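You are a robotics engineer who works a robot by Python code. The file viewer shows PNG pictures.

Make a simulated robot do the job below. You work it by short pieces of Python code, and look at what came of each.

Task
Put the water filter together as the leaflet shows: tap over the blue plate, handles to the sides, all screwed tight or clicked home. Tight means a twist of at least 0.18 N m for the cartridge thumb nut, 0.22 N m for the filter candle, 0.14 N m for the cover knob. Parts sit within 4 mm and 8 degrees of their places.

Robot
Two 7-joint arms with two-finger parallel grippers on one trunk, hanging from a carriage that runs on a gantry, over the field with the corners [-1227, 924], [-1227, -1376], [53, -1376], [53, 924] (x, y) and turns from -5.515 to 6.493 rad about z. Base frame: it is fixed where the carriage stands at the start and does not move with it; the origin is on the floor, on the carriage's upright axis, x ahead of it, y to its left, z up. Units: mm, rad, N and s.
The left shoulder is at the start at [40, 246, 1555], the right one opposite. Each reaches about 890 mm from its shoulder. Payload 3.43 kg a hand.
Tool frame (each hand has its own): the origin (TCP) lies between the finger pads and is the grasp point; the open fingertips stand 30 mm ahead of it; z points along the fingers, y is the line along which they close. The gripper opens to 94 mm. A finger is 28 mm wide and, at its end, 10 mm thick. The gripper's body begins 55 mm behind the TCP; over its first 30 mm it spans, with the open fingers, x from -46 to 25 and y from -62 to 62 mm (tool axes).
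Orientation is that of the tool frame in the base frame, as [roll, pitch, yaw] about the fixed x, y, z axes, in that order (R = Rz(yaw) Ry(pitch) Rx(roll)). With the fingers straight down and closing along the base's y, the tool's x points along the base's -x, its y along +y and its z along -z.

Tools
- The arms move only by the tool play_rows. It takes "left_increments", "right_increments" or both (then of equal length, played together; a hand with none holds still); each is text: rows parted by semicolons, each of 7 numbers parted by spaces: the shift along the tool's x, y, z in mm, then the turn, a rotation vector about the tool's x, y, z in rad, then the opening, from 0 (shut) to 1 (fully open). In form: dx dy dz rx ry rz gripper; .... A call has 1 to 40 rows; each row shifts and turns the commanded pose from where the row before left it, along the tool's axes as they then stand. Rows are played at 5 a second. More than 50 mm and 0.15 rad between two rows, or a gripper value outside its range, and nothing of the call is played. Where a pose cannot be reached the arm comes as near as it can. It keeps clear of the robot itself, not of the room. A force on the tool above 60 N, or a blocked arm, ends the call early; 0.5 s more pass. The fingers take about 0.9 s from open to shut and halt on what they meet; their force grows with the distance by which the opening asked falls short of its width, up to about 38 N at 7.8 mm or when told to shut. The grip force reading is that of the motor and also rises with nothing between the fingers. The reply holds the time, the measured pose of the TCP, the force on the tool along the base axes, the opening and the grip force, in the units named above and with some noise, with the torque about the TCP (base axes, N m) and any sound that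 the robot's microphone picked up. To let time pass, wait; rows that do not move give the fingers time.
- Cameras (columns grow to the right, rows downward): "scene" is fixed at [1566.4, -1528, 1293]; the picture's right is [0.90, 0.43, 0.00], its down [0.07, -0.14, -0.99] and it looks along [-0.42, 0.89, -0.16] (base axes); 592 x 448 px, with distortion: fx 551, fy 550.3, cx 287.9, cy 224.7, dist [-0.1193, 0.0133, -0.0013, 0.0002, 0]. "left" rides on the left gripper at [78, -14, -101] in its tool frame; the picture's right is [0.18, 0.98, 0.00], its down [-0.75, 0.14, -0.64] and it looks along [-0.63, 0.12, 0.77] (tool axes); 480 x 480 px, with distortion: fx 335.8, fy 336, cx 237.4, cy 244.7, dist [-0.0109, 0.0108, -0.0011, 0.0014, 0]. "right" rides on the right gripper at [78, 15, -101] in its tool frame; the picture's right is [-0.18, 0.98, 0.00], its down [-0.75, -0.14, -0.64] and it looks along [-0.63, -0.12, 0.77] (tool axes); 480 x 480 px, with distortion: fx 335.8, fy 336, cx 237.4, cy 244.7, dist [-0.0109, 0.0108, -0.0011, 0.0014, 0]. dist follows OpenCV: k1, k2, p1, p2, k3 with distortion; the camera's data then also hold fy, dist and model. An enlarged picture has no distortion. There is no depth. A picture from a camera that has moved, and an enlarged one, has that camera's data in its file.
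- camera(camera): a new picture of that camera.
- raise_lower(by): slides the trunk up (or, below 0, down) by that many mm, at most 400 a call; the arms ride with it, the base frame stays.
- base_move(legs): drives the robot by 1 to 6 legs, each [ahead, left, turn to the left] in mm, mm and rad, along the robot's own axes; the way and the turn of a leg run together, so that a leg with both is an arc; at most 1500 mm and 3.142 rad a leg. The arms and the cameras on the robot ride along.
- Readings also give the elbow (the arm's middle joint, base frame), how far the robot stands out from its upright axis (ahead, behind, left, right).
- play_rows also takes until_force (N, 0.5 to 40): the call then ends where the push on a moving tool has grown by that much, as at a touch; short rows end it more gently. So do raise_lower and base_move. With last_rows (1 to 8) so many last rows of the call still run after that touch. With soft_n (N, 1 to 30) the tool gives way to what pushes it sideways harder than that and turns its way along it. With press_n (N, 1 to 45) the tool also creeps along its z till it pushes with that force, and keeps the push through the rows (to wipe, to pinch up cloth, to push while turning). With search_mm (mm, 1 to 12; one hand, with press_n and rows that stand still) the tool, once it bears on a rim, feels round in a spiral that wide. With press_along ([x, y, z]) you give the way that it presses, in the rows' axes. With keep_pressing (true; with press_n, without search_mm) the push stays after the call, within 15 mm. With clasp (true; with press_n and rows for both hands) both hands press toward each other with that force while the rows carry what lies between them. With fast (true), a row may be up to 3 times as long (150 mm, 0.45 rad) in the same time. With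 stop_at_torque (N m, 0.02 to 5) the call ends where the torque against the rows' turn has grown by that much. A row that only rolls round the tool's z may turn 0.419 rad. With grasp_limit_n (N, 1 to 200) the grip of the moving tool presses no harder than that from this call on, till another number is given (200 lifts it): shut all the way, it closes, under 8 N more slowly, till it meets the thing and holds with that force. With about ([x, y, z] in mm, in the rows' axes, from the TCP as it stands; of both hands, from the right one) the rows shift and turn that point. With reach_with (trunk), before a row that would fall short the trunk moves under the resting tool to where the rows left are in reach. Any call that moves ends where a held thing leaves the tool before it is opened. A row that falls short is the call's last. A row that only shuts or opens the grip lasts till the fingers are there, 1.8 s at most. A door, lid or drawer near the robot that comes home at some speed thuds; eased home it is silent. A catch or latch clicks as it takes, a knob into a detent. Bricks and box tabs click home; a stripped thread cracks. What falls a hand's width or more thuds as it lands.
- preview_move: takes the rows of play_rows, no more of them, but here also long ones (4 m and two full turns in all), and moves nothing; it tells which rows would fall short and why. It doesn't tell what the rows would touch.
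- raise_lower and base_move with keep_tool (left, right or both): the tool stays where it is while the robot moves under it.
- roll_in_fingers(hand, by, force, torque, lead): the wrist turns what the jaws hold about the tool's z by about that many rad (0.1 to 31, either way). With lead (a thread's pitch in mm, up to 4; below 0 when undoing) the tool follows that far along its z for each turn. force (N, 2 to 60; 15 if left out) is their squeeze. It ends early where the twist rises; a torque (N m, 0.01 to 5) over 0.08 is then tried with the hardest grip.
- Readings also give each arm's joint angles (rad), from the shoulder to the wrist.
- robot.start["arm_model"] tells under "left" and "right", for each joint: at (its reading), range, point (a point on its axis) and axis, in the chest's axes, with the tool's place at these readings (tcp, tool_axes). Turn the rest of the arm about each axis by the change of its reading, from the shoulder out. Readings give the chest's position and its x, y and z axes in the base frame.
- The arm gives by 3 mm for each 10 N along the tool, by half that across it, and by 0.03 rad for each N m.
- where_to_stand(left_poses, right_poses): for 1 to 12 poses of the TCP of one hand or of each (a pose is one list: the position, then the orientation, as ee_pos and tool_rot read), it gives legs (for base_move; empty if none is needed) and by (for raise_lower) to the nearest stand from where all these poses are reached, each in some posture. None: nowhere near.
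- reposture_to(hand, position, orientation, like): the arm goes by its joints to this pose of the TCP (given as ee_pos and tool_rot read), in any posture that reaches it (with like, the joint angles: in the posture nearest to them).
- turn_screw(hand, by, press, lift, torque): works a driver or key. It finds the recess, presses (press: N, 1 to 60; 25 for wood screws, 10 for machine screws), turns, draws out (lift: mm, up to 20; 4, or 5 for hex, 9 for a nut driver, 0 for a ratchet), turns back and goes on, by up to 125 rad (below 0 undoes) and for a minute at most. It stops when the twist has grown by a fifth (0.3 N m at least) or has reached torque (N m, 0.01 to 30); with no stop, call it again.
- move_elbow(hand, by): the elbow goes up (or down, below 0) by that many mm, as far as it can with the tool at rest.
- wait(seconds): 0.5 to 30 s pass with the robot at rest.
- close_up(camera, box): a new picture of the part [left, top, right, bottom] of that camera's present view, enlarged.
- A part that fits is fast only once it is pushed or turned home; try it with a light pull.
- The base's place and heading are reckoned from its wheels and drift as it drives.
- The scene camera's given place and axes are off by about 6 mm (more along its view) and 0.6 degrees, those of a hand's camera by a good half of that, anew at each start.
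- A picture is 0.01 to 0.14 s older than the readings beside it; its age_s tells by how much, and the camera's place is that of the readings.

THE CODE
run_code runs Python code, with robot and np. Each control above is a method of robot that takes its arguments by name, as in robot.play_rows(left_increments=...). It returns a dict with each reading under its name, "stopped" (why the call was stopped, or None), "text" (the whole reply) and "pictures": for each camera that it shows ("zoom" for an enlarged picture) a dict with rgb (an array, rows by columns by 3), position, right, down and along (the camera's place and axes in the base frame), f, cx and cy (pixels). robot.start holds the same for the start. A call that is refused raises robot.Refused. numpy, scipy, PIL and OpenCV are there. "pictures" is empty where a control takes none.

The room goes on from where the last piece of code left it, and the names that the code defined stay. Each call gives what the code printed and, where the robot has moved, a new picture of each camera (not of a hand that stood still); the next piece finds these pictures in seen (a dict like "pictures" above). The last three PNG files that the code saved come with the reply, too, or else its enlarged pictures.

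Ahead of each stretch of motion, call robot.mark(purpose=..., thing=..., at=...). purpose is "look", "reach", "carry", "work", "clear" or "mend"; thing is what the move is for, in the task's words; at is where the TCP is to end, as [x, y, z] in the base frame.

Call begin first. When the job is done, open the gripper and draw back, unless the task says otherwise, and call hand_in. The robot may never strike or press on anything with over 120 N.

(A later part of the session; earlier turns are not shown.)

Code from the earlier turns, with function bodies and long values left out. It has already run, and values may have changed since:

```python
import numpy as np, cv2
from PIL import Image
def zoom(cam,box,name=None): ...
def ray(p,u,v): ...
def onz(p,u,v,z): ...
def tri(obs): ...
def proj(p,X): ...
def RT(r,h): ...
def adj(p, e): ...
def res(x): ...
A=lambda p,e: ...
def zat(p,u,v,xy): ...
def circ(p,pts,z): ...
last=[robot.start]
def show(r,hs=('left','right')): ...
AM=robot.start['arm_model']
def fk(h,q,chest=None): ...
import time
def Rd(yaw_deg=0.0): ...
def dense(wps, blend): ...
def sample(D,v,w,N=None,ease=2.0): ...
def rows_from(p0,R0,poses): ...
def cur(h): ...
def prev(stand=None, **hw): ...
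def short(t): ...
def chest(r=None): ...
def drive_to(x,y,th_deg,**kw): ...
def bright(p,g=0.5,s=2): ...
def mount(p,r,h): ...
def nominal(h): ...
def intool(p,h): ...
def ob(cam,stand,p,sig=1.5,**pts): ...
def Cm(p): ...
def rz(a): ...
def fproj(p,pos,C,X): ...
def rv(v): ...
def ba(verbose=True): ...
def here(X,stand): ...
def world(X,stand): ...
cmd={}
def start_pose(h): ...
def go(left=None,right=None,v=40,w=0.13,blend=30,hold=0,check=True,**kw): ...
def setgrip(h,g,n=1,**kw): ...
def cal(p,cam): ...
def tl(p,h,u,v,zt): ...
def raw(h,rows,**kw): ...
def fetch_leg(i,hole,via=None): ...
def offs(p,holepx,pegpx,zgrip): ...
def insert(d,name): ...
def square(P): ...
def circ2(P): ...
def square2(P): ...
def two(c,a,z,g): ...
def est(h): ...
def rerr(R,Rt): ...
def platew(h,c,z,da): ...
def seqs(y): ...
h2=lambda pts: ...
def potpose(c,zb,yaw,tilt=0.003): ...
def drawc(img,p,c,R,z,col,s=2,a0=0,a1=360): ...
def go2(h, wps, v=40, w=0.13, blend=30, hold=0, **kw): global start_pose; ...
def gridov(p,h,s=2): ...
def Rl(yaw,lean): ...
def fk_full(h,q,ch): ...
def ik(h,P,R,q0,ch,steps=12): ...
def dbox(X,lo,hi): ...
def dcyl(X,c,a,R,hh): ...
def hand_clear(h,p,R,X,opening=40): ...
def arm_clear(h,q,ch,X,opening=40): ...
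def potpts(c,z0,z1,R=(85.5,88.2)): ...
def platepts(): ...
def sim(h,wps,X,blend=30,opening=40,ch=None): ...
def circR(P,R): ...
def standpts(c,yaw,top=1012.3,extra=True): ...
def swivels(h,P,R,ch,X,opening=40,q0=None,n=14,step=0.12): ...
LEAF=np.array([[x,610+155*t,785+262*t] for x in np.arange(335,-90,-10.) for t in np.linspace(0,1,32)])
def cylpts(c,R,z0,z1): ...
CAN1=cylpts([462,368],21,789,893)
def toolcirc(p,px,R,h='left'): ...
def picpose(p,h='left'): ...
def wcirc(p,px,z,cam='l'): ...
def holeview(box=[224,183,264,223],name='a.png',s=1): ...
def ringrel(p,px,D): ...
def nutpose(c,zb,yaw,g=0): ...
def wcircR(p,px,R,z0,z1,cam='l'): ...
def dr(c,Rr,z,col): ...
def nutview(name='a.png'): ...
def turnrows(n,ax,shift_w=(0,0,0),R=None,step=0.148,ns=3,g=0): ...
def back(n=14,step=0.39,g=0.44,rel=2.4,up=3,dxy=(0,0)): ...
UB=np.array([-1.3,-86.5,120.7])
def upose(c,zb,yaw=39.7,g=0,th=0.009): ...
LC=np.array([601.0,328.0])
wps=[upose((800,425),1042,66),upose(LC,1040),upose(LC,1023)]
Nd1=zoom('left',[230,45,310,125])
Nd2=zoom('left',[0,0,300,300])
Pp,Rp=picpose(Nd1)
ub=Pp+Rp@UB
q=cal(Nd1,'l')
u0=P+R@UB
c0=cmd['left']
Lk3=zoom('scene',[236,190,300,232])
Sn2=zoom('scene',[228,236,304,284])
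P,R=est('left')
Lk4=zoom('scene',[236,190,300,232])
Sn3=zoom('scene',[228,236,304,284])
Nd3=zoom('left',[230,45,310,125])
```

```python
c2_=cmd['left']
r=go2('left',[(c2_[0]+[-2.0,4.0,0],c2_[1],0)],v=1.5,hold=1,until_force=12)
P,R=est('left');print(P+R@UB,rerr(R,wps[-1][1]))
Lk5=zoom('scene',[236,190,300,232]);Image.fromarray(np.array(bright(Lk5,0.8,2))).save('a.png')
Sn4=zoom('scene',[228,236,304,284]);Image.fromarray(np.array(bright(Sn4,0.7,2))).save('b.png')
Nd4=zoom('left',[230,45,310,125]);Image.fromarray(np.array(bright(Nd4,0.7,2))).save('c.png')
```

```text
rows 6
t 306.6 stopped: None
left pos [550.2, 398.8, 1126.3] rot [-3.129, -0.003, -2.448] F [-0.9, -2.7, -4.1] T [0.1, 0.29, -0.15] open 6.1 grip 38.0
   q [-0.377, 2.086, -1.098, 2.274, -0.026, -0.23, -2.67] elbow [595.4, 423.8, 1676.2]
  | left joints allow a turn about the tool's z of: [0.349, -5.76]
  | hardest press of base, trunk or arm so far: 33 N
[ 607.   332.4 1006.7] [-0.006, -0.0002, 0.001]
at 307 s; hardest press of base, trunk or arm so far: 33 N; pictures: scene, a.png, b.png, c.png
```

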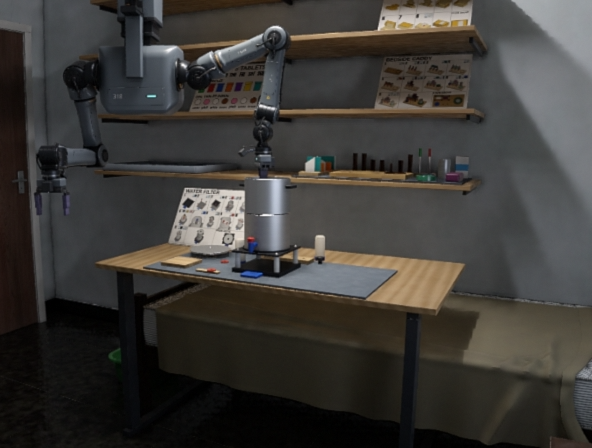

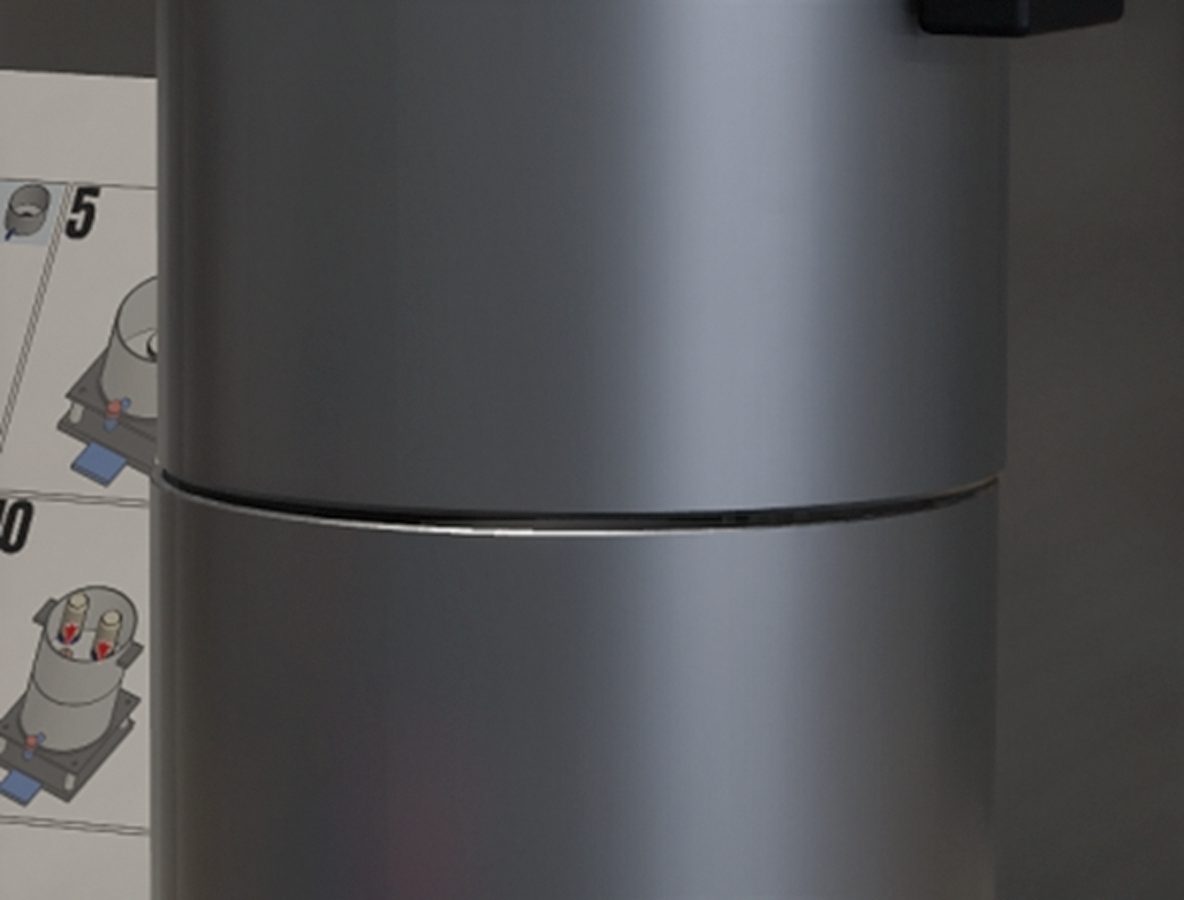

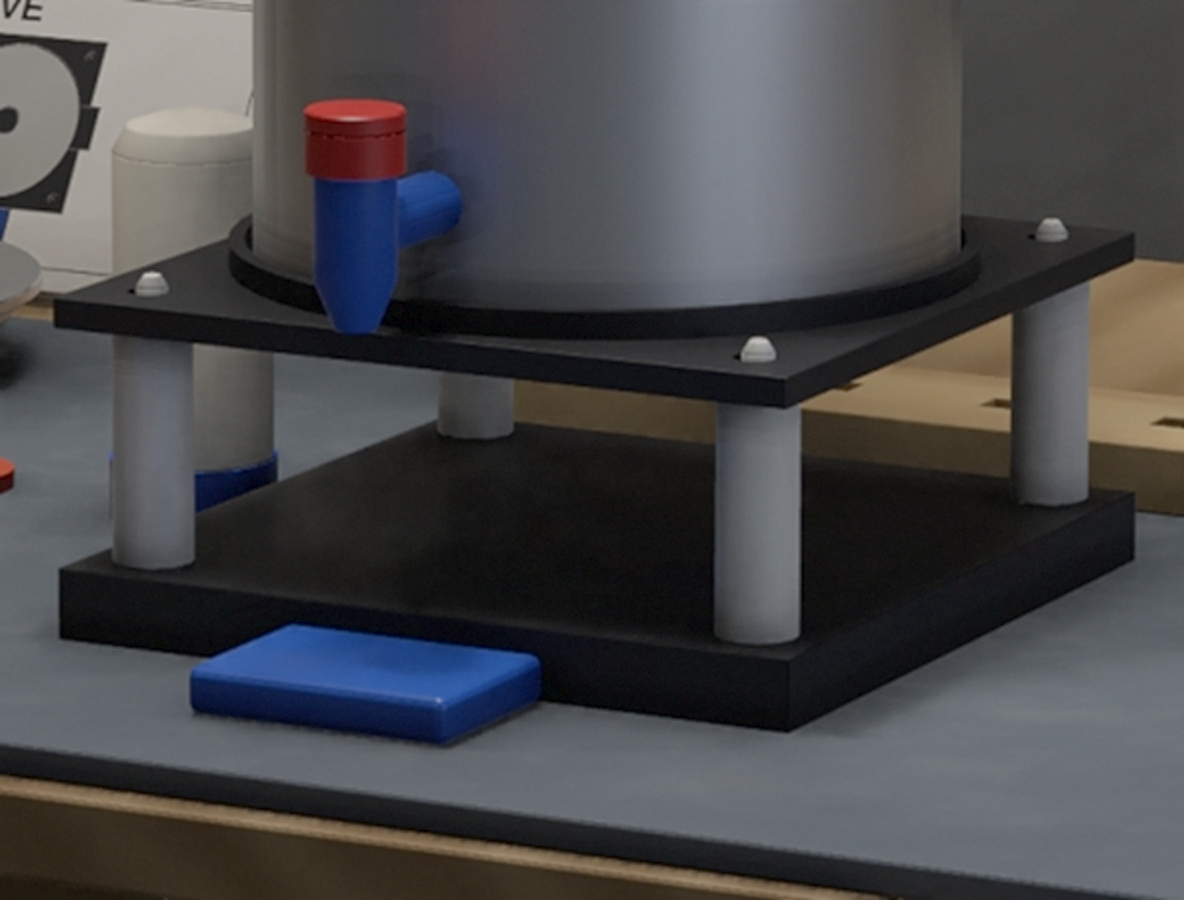

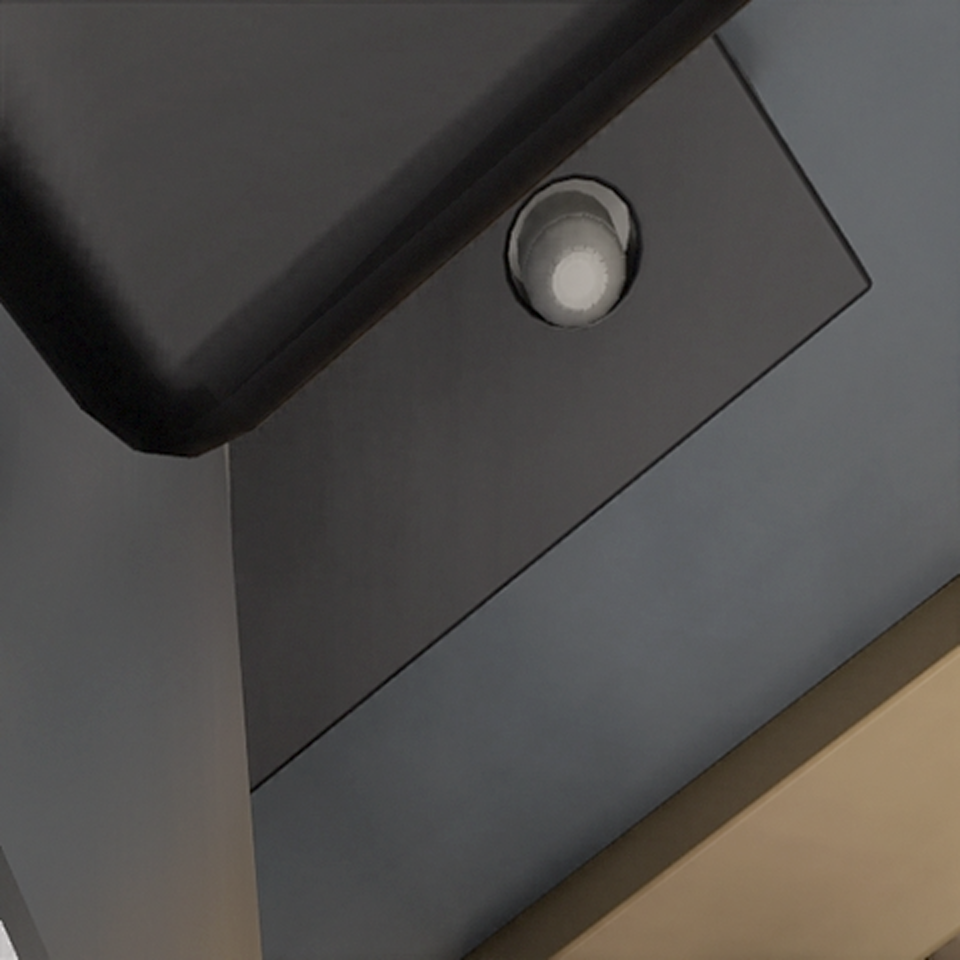

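```python
c3_=cmd['left']
robot.mark(purpose='carry',thing='upper pot',at=list(map(float,c3_[0]+[-1.5,-2.6,-3])))
r=go2('left',[(c3_[0]+[-1.2,-2.8,0],c3_[1],0),(c3_[0]+[-1.2,-2.8,-3.0],c3_[1],0)],v=1.5,blend=1,hold=1)
P,R=est('left');print(P+R@UB,rerr(R,wps[-1][1]))
Lk6=zoom('scene',[236,190,300,232]);Image.fromarray(np.array(bright(Lk6,0.8,2))).save('a.png')
Nd5=zoom('left',[230,45,310,125]);Image.fromarray(np.array(bright(Nd5,0.7,2))).save('c.png')
```

```text
rows 7
t 308.1 stopped: None
left pos [548.0, 398.0, 1124.6] rot [-3.133, 0.0, -2.443] F [-0.2, 0.2, 5.9] T [0.2, 0.37, 0.02] open 6.1 grip 37.7
   q [-0.379, 2.08, -1.084, 2.274, -0.047, -0.236, -2.658] elbow [593.3, 425.4, 1673.0]
  | left joints allow a turn about the tool's z of: [0.349, -5.76]
  | hardest press of base, trunk or arm so far: 33 N
[ 605.1  332.2 1005.3] [-0.0003, 0.0013, 0.005]
at 308 s; hardest press of base, trunk or arm so far: 33 N; pictures: scene, a.png, c.png
```

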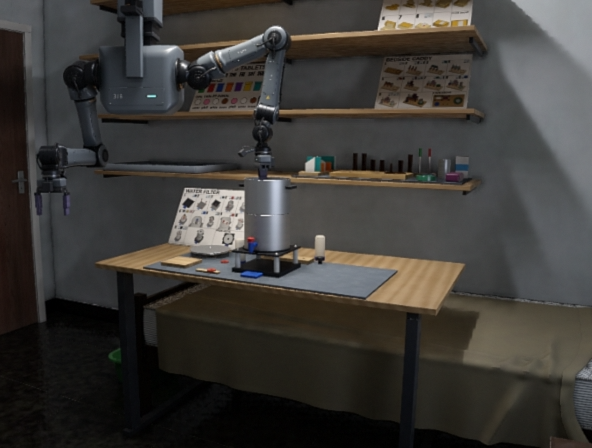

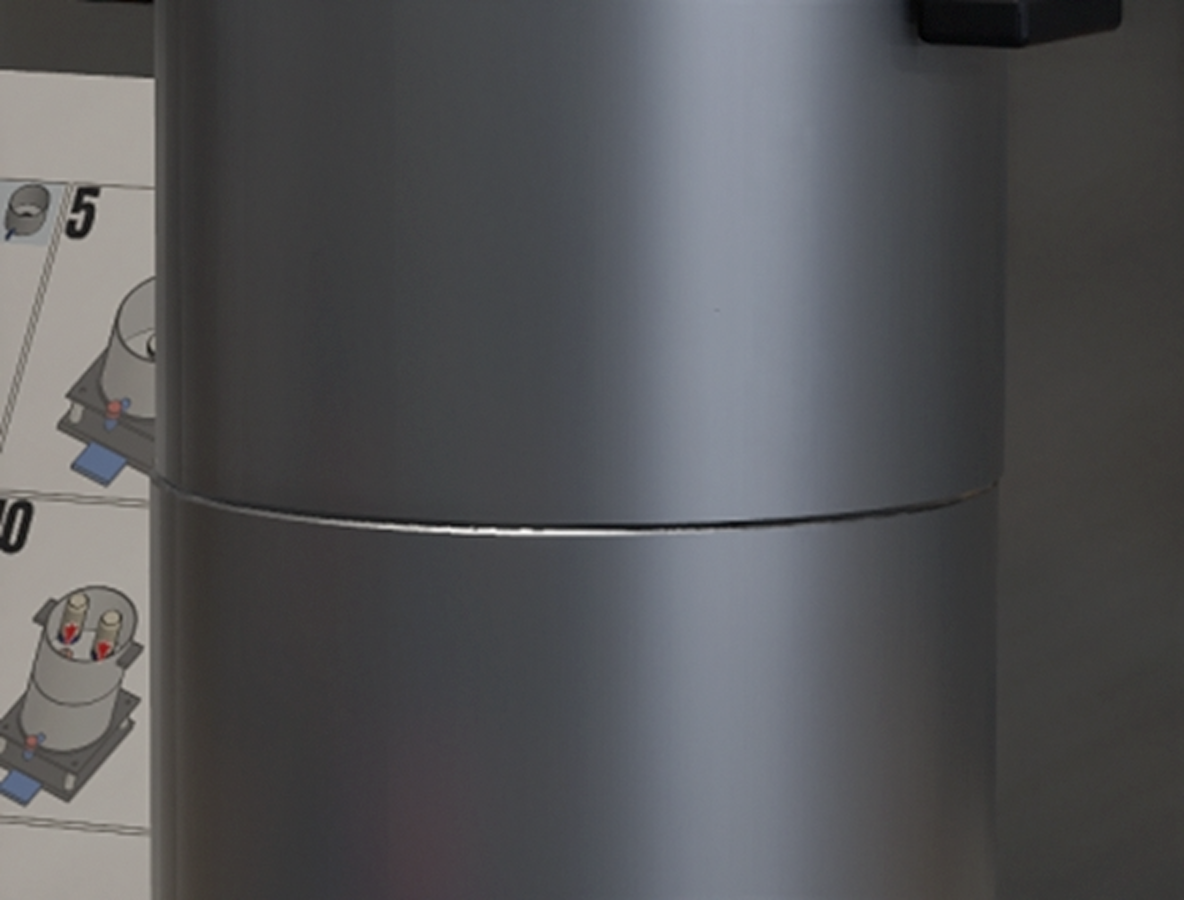

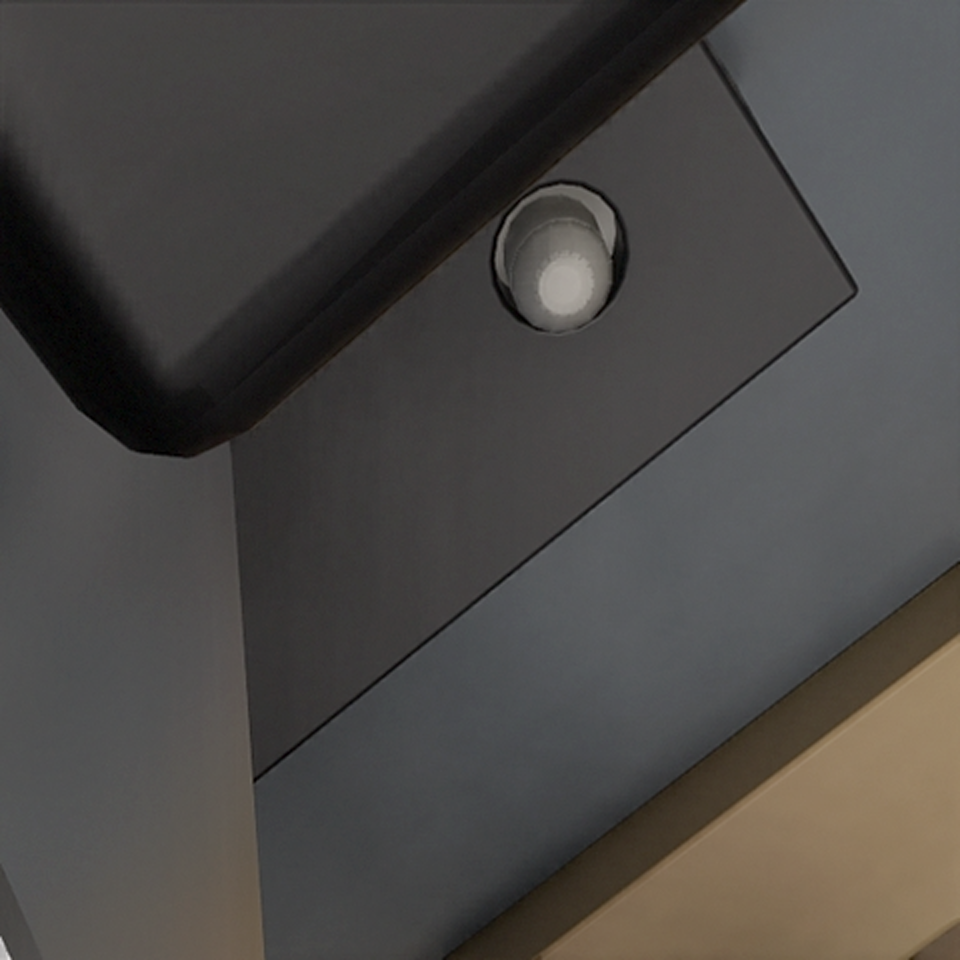

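```python
Nd6=zoom('left',[0,0,300,300])
stA=onz(cal(Nd6,'l'),*h2([(439,203)])[0],1033);stB=onz(cal(Nd6,'l'),*h2([(161,505)])[0],1033)
Image.fromarray(np.array(bright(Nd6,1.2,2))).save('a.png');print(stA,stB,(stA+stB)/2,np.linalg.norm(stA-stB))
UC=np.array([604.3,332.3])
def handles(c,z0=1110,z1=1121):
    return np.array([[c[0]+s*x,c[1]+y,z] for s in(-1,1) for x in np.arange(86,111,4.) for y in np.arange(-30,31,5.) for z in(z0,z1)])
UPP=potpts(UC,1017,1143.5,R=(85.3,88.2))
def wpose(c,zb,yaw,lx=0,ly=0,g=0,off=np.array([0,0,30.3])):
    # lx, ly: where the top of the hand leans to (deg, base axes)
    R=rv(np.radians([-ly,lx,0]))@Rd(yaw);return (np.array([c[0],c[1],zb])-R@off,R,g)
res_=[]
for yaw in range(0,360,15):
    row=[]
    for lx in (0,3,6,9):
        P_,R_,_=wpose(UC+[-40,0],1022,yaw,lx);c=hand_clear('left',P_,R_,UPP,42);row.append('%5.1f %5.1f %5.1f'%(c['body'],c['cam'],c['fing']))
    print(yaw,' | '.join(row))
```

```text
[ 564.7  332.4 1033. ] [ 647.   332.2 1033. ] [ 605.9  332.3 1033. ] 82.31847830119082
0   4.5  26.2  20.1 |   8.2  24.1  21.3 |  11.8  22.4  22.6 |  15.3  21.1  23.0
15   0.0  24.0  14.9 |   3.4  22.1  16.2 |   7.2  20.4  17.6 |  11.0  19.0  18.5
30   0.0  20.8  10.8 |   0.0  18.8  12.3 |   3.9  17.1  13.6 |   7.9  15.6  15.0
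45   0.0  16.5   7.9 |   0.0  14.6   9.5 |   1.8  12.9  10.9 |   6.0  11.1  12.4
60   0.0  11.3   6.5 |   0.0   9.4   8.1 |   0.7   7.6   9.5 |   5.4   5.9  11.1
75   0.0   5.4   6.5 |   0.0   3.7   8.0 |   1.0   2.0   9.4 |   5.7   0.3  11.0
90   0.0   0.4   7.5 |   0.0   0.0   9.1 |   2.8   0.0  10.6 |   7.2   0.0  12.1
105   0.0   0.4   6.5 |   0.0   0.0   8.0 |   1.6   0.0   9.4 |   6.1   0.0  11.0
120   0.0   6.6   6.5 |   0.0   4.0   8.1 |   1.0   1.1   9.5 |   5.8   0.0  11.1
135   0.0  14.7   7.9 |   0.0   9.8   9.5 |   2.0   4.4  10.9 |   6.6   0.0  12.4
150   0.0  21.5  10.8 |   0.3  14.3  12.3 |   4.4   6.7  13.6 |   8.5   0.0  15.0
165   0.0  25.7  14.9 |   0.9  17.0  16.2 |   5.3   8.2  17.6 |  10.0   0.0  18.5
180   0.0  24.3  20.1 |   2.2  16.1  21.3 |   6.6   7.7  22.6 |  11.0   0.0  23.0
195   0.0  18.9  14.9 |   0.9  12.6  16.2 |   5.3   5.8  17.6 |  10.0   0.0  18.5
210   0.0  11.5  10.8 |   0.3   7.6  12.3 |   4.4   3.1  13.6 |   8.5   0.0  15.0
225   0.0   3.0   7.9 |   0.0   1.8   9.5 |   2.0   0.0  10.9 |   6.6   0.0  12.4
240   0.0   0.3   6.5 |   0.0   0.0   8.1 |   1.0   0.0   9.5 |   5.8   0.0  11.1
255   0.0   1.5   6.5 |   0.0   0.1   8.0 |   1.6   0.0   9.4 |   6.1   0.0  11.0
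270   0.0   7.8   7.5 |   0.0   6.0   9.1 |   2.8   4.2  10.6 |   7.2   2.5  12.1
285   0.0  13.6   6.5 |   0.0  11.7   8.0 |   1.0   9.8   9.4 |   5.7   8.1  11.0
300   0.0  18.4   6.5 |   0.0  16.5   8.1 |   0.7  14.7   9.5 |   5.4  13.1  11.1
315   0.0  22.2   7.9 |   0.0  20.3   9.5 |   1.8  18.6  10.9 |   6.0  17.1  12.4
330   0.0  25.1  10.8 |   0.0  23.1  12.3 |   3.9  21.4  13.6 |   7.9  20.0  15.0
345   0.0  26.7  14.9 |   3.4  24.5  16.2 |   7.2  22.8  17.6 |  11.0  21.5  18.5
at 308 s; hardest press of base, trunk or arm so far: 33 N; pictures: a.png
```

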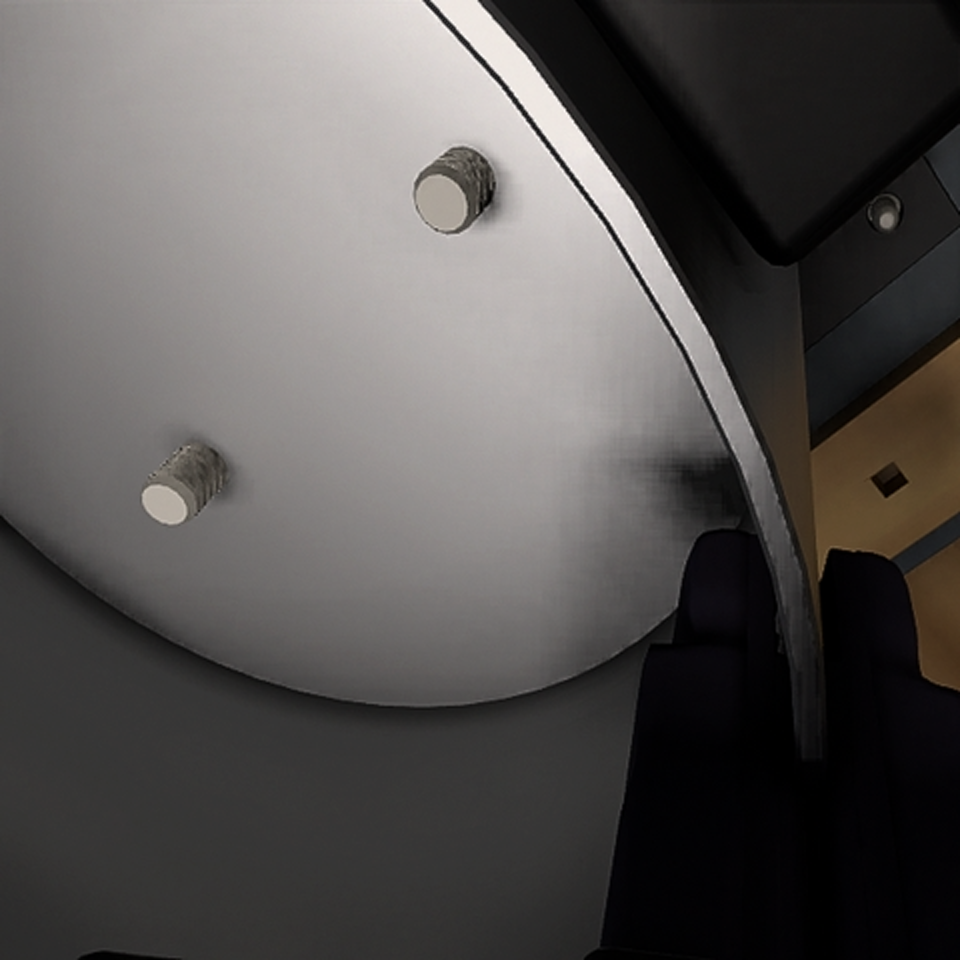

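```python
UPP=potpts(UC,1017,1143.5,R=(85.3,88.2))
for zb in (1019,1027):
  for ox in (-6,-9):
    for yaw in (170,180,190):
        row=[]
        for lx in (0,2,4):
            P_,R_,_=wpose(UC+[-40,0],zb,yaw,lx,off=np.array([ox,0,30.3]));c=hand_clear('left',P_,R_,UPP,42);row.append('%5.1f %5.1f %5.1f'%(c['body'],c['cam'],c['fing']))
        print(zb,ox,yaw,' | '.join(row))
z=zoom('scene',[232,120,292,180]);Image.fromarray(np.array(bright(z,0.6,2))).save('a.png')
z=zoom('scene',[192,248,236,278]);Image.fromarray(np.array(bright(z,0.6,2))).save('b.png')
print(chest())
```

```text
1019 -6 170   2.2  19.9  21.0 |   5.1  13.9  21.9 |   8.1   7.8  22.6
1019 -6 180   3.4  18.4  25.0 |   6.4  12.8  25.8 |   9.2   7.0  26.5
1019 -6 190   2.2  15.2  21.0 |   5.1  10.4  21.9 |   8.1   5.4  22.6
1019 -9 170   4.9  17.6  23.2 |   8.0  11.6  24.0 |  11.0   5.5  24.8
1019 -9 180   6.3  16.2  27.4 |   9.2  10.6  28.1 |  12.1   5.0  28.8
1019 -9 190   4.9  13.3  23.2 |   8.0   8.4  24.0 |  11.0   3.4  24.8
1027 -6 170   2.2  24.9  21.0 |   5.1  19.1  21.8 |   8.2  13.3  22.6
1027 -6 180   3.4  23.3  25.0 |   6.3  18.0  25.7 |   9.3  12.5  26.5
1027 -6 190   2.2  20.1  21.0 |   5.1  15.5  21.8 |   8.2  10.7  22.6
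1027 -9 170   4.9  22.6  23.2 |   7.9  16.8  24.0 |  11.1  11.0  24.7
1027 -9 180   6.3  21.3  27.4 |   9.2  15.9  28.1 |  12.2  10.4  28.8
1027 -9 190   4.9  18.1  23.2 |   7.9  13.5  24.0 |  11.1   8.6  24.7
[  49.1  277.1 1547.6   -1.1]
at 308 s; hardest press of base, trunk or arm so far: 33 N; pictures: a.png, b.png
```

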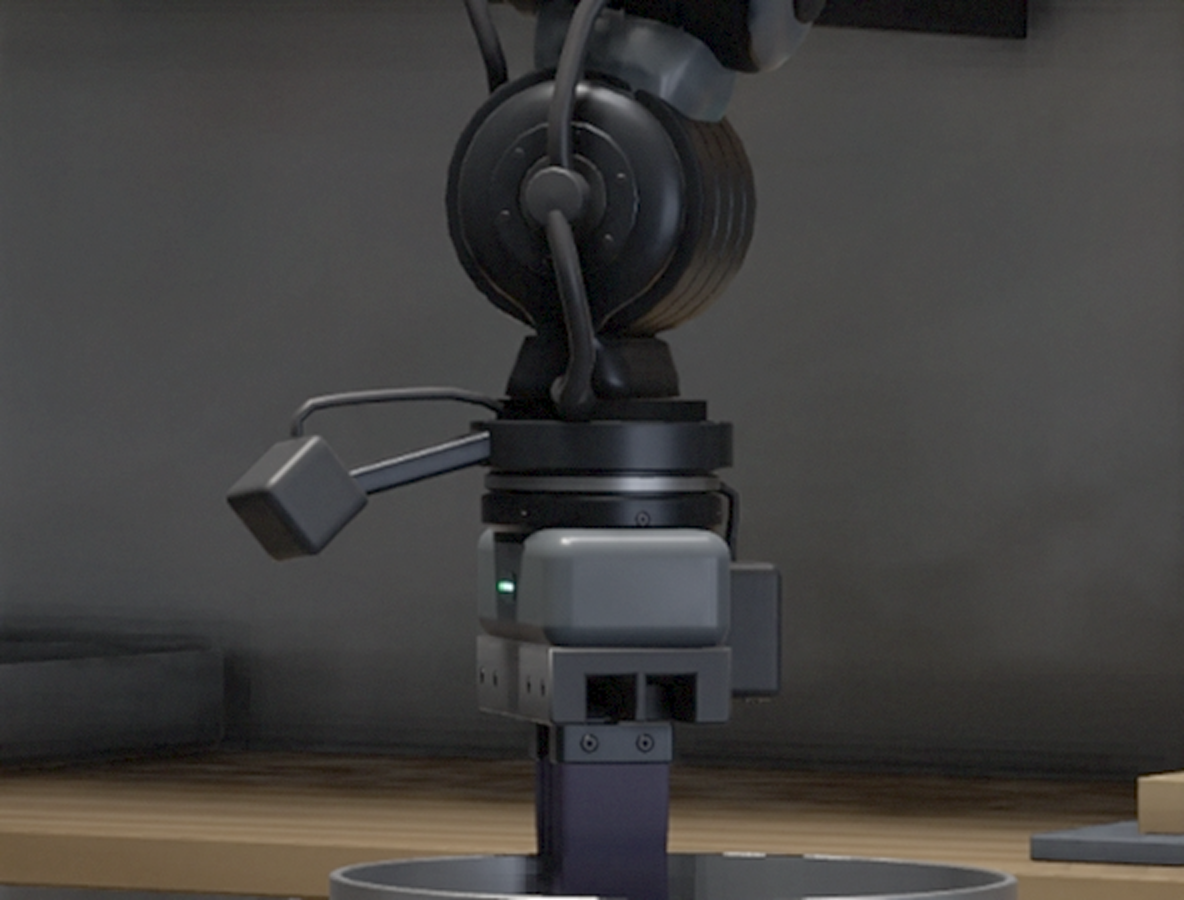

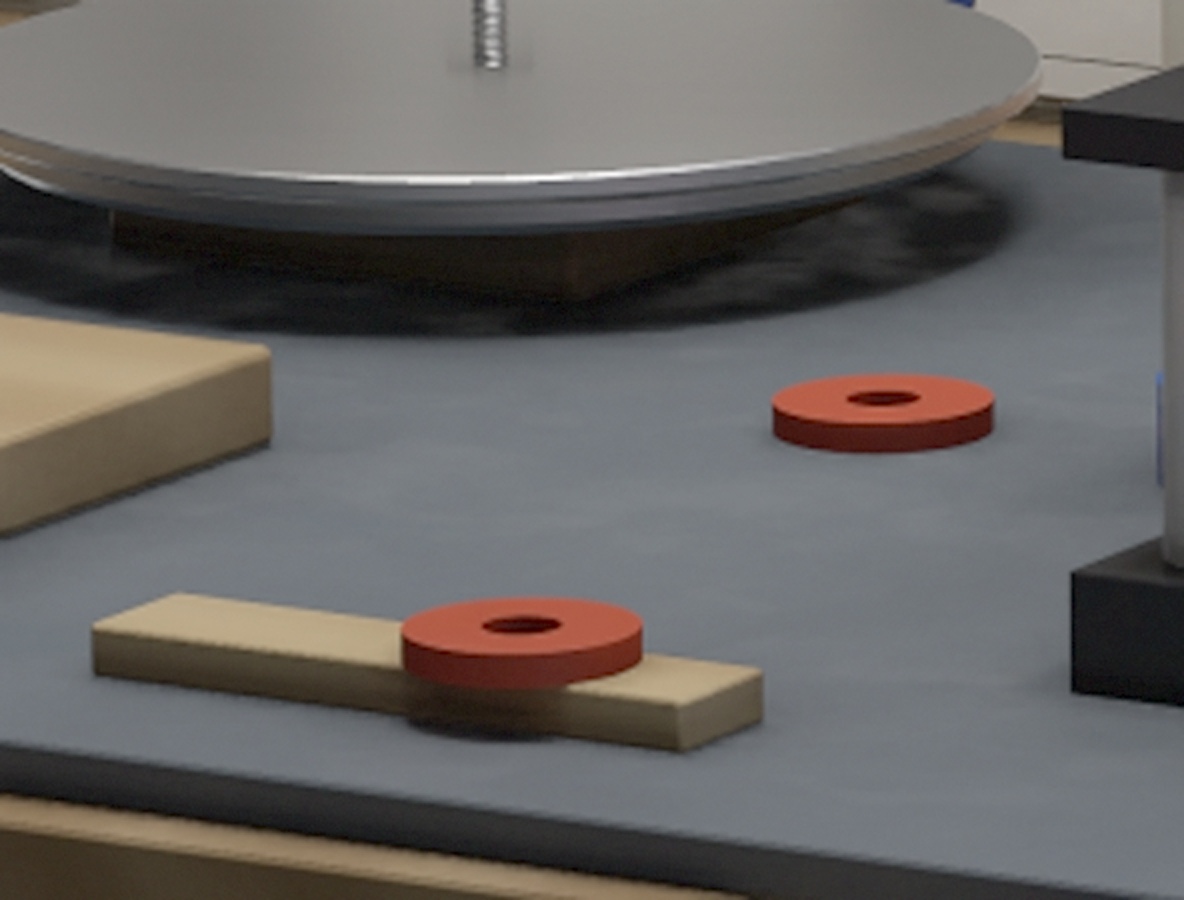

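```python
def swiv(h,q,ch):
    p,R,pts,axs=fk_full(h,q,ch);s,e,w=pts[1],pts[3],pts[5];u=(w-s)/np.linalg.norm(w-s)
    up=np.array([0,0,1.])-u*u[2];up/=np.linalg.norm(up);side=np.cross(up,u);v=e-s
    return np.degrees(np.arctan2(v@side,v@up))
def follow(h,q,ch,p0,R0_,wps,blend=30):
    full=[(p0,R0_,0)]+[(np.array(w_[0],float),w_[1],0) for w_ in wps];out=[]
    for p,R,g in sample(dense(full,blend),25,0.1):
        q,err=ik(h,p,R,q,ch,steps=2);out.append(q)
    return out
qa=[0.072,1.937,-1.021,2.161,-0.583,-0.12,-0.442];cha=np.array([50,277,1402,-1.114])
qb=[-0.744,1.752,-0.599,0.862,-0.325,0.822,-2.108]
o=follow('left',qa,cha,np.array([601,328,996.]),Rd(163),[((601,328,1075),Rd(163)),((760,425,1075),Rd(125)),((895,515,1015),Rd(90))])
print(np.round(o[-1],2).tolist(),qb,swiv('left',qa,cha),swiv('left',o[-1],cha),swiv('left',qb,cha))
qc=[-0.967,1.744,-0.393,0.775,-0.321,0.874,-2.115];chc=np.array([50,277,1547,-1.114]);qd=[-0.365,2.143,-1.094,2.32,-0.037,-0.223,-2.639]
o=follow('left',qc,chc,np.array([904,518,1158.]),Rd(90),[upose((800,425),1042,66),upose(LC,1040),upose(LC,1023)])
print(np.round(o[-1],2).tolist(),qd,swiv('left',qc,chc),swiv('left',o[-1],chc),swiv('left',qd,chc))
```

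```text
[-0.75, 1.76, -0.58, 0.86, -0.33, 0.82, -2.11] [-0.744, 1.752, -0.599, 0.862, -0.325, 0.822, -2.108] 32.328106868360784 6.667910012040807 6.449090724870099
[-0.2, 2.1, -1.17, 2.33, -0.14, -0.23, -2.67] [-0.365, 2.143, -1.094, 2.32, -0.037, -0.223, -2.639] 4.812205554134907 8.140759601401655 2.571639220275262
at 308 s; hardest press of base, trunk or arm so far: 33 N; pictures: none, as the robot has not moved
```

```python
def ringpts(c,R,z0,z1,da=6,dz=12): return np.array([[c[0]+R*np.cos(t),c[1]+R*np.sin(t),z] for t in np.radians(np.arange(0,360,da)) for z in np.arange(z1,z0,-dz)])
TOW=np.vstack([standpts((604,331),0,top=875)[::2],ringpts(UC,88.2,875,1143.5),ringpts(UC,85.3,1131,1143.5,3),handles(UC)[::2]])
print(len(TOW),len(CAN1),len(LEAF))
RNG=np.array(AM['left']['range'])
def trip(q,ch,p0,R0_,wps,X,opening=45,blend=30,step=30):
    full=[(p0,R0_,0)]+[(np.array(w_[0],float),w_[1],0) for w_ in wps];m={};lim=9
    for p,R,g in sample(dense(full,blend),step,0.15):
        q,err=ik('left',p,R,q,ch,steps=2)
        l=min((q-RNG[:,0]).min(),(RNG[:,1]-q).min())
        if err>1: l=-9
        if l<lim: lim=l;lj=int(np.argmin(np.minimum(q-RNG[:,0],RNG[:,1]-q)))+1
        if X is not None:
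            for k,v in arm_clear('left',q,ch,X,opening).items(): m[k]=min(m.get(k,999),v)
    return q,m,(round(lim,2),lj),np.round(fk_full('left',q,ch)[2][3]).tolist()
W1=np.array([439.6,186.1]);W2=np.array([389.7,364.4]);C1=np.array([462,368.]);C2=np.array([711,622.]);KN=np.array([750,519.]);LID=np.array([255,464.])
def whole(ch,verbose=True,q=None):
    q=np.array(last[0]['left_joint angles']) if q is None else q;c0=chest();P,R=cur('left');P=P+[0,0,75]
    q,_=ik('left',P,R,q,c0)
    d=np.array(ch[:3])-c0[:3];p=P+d
    X=np.vstack([TOW,CAN1])
    seq=[('w1',[((430,200,1215),Rd(110)),((448,186,1000),Rd(180)),((448,186,827),Rd(180))]),
     ('sA',[((420,186,1000),Rd(180)),((440,220,1200),Rd(180)),((573,332,1200),Rd(180))]),
     ('sA2',[((573,332,1050),Rd(180))]),
     ('w2',[((573,332,1200),Rd(180)),((381,364,1200),Rd(270)),((381,364,950),Rd(355)),((381,364,819),Rd(355))]),
     ('sB',[((381,364,1200),Rd(355)),((636,332,1200),Rd(355))]),
     ('sB2',[((636,332,1050),Rd(355))]),
     ('top',[((636,332,1200),Rd(355)),((564,332,1280),Rd(355))])]
    for nm,w in seq:
        q,m,lim,el=trip(q,ch,p,R,w,X);p,R=np.array(w[-1][0],float),w[-1][1]
        print(' ',nm,np.round(q,2).tolist(),el,lim,{k:m[k] for k in('fore','j5','j6','body','cam')})
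t0=time.time()
for ch in ([49,277,1547,-1.114],[-80,277,1480,-1.114],[-160,277,1420,-1.114]):
    print(ch);whole(np.array(ch))
print(time.time()-t0)
```

```text
2974 312 1376
[49, 277, 1547, -1.114]
  w1 [-2.1, 2.65, 0.44, 1.39, -0.16, -0.28, 0.53] [530.0, 191.0, 1369.0] (np.float64(-0.95), 1) {'fore': 63.1, 'j5': 74.6, 'j6': 71.9, 'body': 34.7, 'cam': 36.7}
  sA [-0.12, 2.23, -0.93, 2.35, -0.38, -0.06, -0.02] [559.0, 437.0, 1732.0] (np.float64(-0.93), 1) {'fore': 64.3, 'j5': 75.6, 'j6': 72.8, 'body': 39.3, 'cam': 37.5}
  sA2 [-0.32, 1.71, -0.78, 2.03, -0.48, -0.27, -0.2] [604.0, 473.0, 1565.0] (np.float64(0.17), 4) {'fore': 154.8, 'j5': 132.7, 'j6': 58.9, 'body': 6.1, 'cam': 17.0}
  w2 [-0.21, 0.94, -1.19, 1.54, -0.13, -0.59, 2.44] [502.0, 493.0, 1325.0] (np.float64(-0.26), 4) {'fore': 30.5, 'j5': 20.2, 'j6': 54.9, 'body': 6.1, 'cam': 21.6}
  sB [-0.19, 2.23, -0.89, 2.17, -0.35, 0.1, 2.99] [565.0, 425.0, 1729.0] (np.float64(-0.25), 4) {'fore': 30.5, 'j5': 20.1, 'j6': 54.8, 'body': 13.4, 'cam': 135.0}
  sB2 [-0.43, 1.73, -0.63, 1.86, -0.5, -0.11, 2.8] [607.0, 465.0, 1568.0] (np.float64(0.02), 7) {'fore': 155.2, 'j5': 127.4, 'j6': 58.4, 'body': 5.2, 'cam': 18.0}
  top [-0.01, 2.53, -0.95, 2.48, -0.33, 0.13, 3.08] [491.0, 425.0, 1809.0] (np.float64(-0.07), 7) {'fore': 162.9, 'j5': 135.0, 'j6': 65.2, 'body': 5.2, 'cam': 22.4}
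[-80, 277, 1480, -1.114]
  w1 [-1.86, 2.43, 0.33, 1.43, -0.14, -0.07, 0.36] [458.0, 224.0, 1377.0] (np.float64(-0.71), 1) {'fore': 71.4, 'j5': 66.0, 'j6': 65.9, 'body': 34.7, 'cam': 36.7}
  sA [-0.07, 2.32, -0.88, 2.01, -0.45, 0.36, -0.13] [412.0, 435.0, 1691.0] (np.float64(-0.68), 1) {'fore': 72.0, 'j5': 68.4, 'j6': 67.8, 'body': 39.3, 'cam': 37.5}
  sA2 [-0.34, 1.92, -0.7, 1.8, -0.48, 0.12, -0.22] [475.0, 444.0, 1563.0] (np.float64(0.26), 2) {'fore': 151.3, 'j5': 127.0, 'j6': 58.8, 'body': 6.1, 'cam': 17.0}
  w2 [0.09, 1.26, -1.41, 1.64, -0.26, -0.38, 2.65] [447.0, 472.0, 1347.0] (np.float64(-0.09), 4) {'fore': 38.9, 'j5': 23.7, 'j6': 59.4, 'body': 6.1, 'cam': 21.6}
  sB [0.01, 2.13, -0.79, 1.75, -0.72, 0.43, 2.74] [436.0, 462.0, 1642.0] (np.float64(-0.08), 4) {'fore': 39.0, 'j5': 23.8, 'j6': 59.3, 'body': 13.4, 'cam': 135.0}
  sB2 [-0.23, 1.75, -0.6, 1.54, -0.73, 0.2, 2.62] [476.0, 467.0, 1516.0] (np.float64(0.27), 7) {'fore': 154.0, 'j5': 134.3, 'j6': 57.3, 'body': 5.2, 'cam': 18.0}
  top [0.22, 2.39, -0.85, 2.06, -0.74, 0.48, 2.84] [368.0, 486.0, 1711.0] (np.float64(0.16), 7) {'fore': 160.7, 'j5': 140.3, 'j6': 64.2, 'body': 5.2, 'cam': 22.4}
[-160, 277, 1420, -1.114]
  w1 [-1.66, 2.31, 0.25, 1.42, -0.18, 0.09, 0.25] [400.0, 251.0, 1369.0] (np.float64(-0.51), 1) {'fore': 76.9, 'j5': 69.2, 'j6': 64.3, 'body': 34.7, 'cam': 36.7}
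  sA [-0.11, 2.33, -0.8, 1.73, -0.54, 0.62, -0.24] [333.0, 423.0, 1634.0] (np.float64(-0.48), 1) {'fore': 78.0, 'j5': 70.4, 'j6': 65.7, 'body': 39.3, 'cam': 37.5}
  sA2 [-0.39, 2.02, -0.64, 1.6, -0.5, 0.39, -0.26] [392.0, 423.0, 1531.0] (np.float64(0.25), 2) {'fore': 139.6, 'j5': 112.8, 'j6': 58.5, 'body': 6.1, 'cam': 17.0}
  w2 [0.31, 1.44, -1.53, 1.68, -0.36, -0.23, 2.68] [387.0, 475.0, 1350.0] (np.float64(0.1), 2) {'fore': 51.1, 'j5': 37.5, 'j6': 59.4, 'body': 6.1, 'cam': 21.6}
  sB [-0.13, 2.06, -0.53, 1.37, -1.0, 0.61, 2.47] [373.0, 444.0, 1562.0] (np.float64(0.11), 4) {'fore': 51.1, 'j5': 37.5, 'j6': 59.3, 'body': 13.4, 'cam': 135.0}
  sB2 [-0.57, 1.82, -0.23, 1.25, -0.83, 0.44, 2.5] [404.0, 434.0, 1470.0] (np.float64(0.47), 5) {'fore': 142.0, 'j5': 119.3, 'j6': 56.8, 'body': 5.2, 'cam': 18.0}
  top [0.22, 2.25, -0.65, 1.69, -1.11, 0.61, 2.56] [318.0, 488.0, 1619.0] (np.float64(0.32), 2) {'fore': 148.3, 'j5': 125.8, 'j6': 63.6, 'body': 5.2, 'cam': 22.4}
8.778045654296875
at 308 s; hardest press of base, trunk or arm so far: 33 N; pictures: none, as the robot has not moved
```

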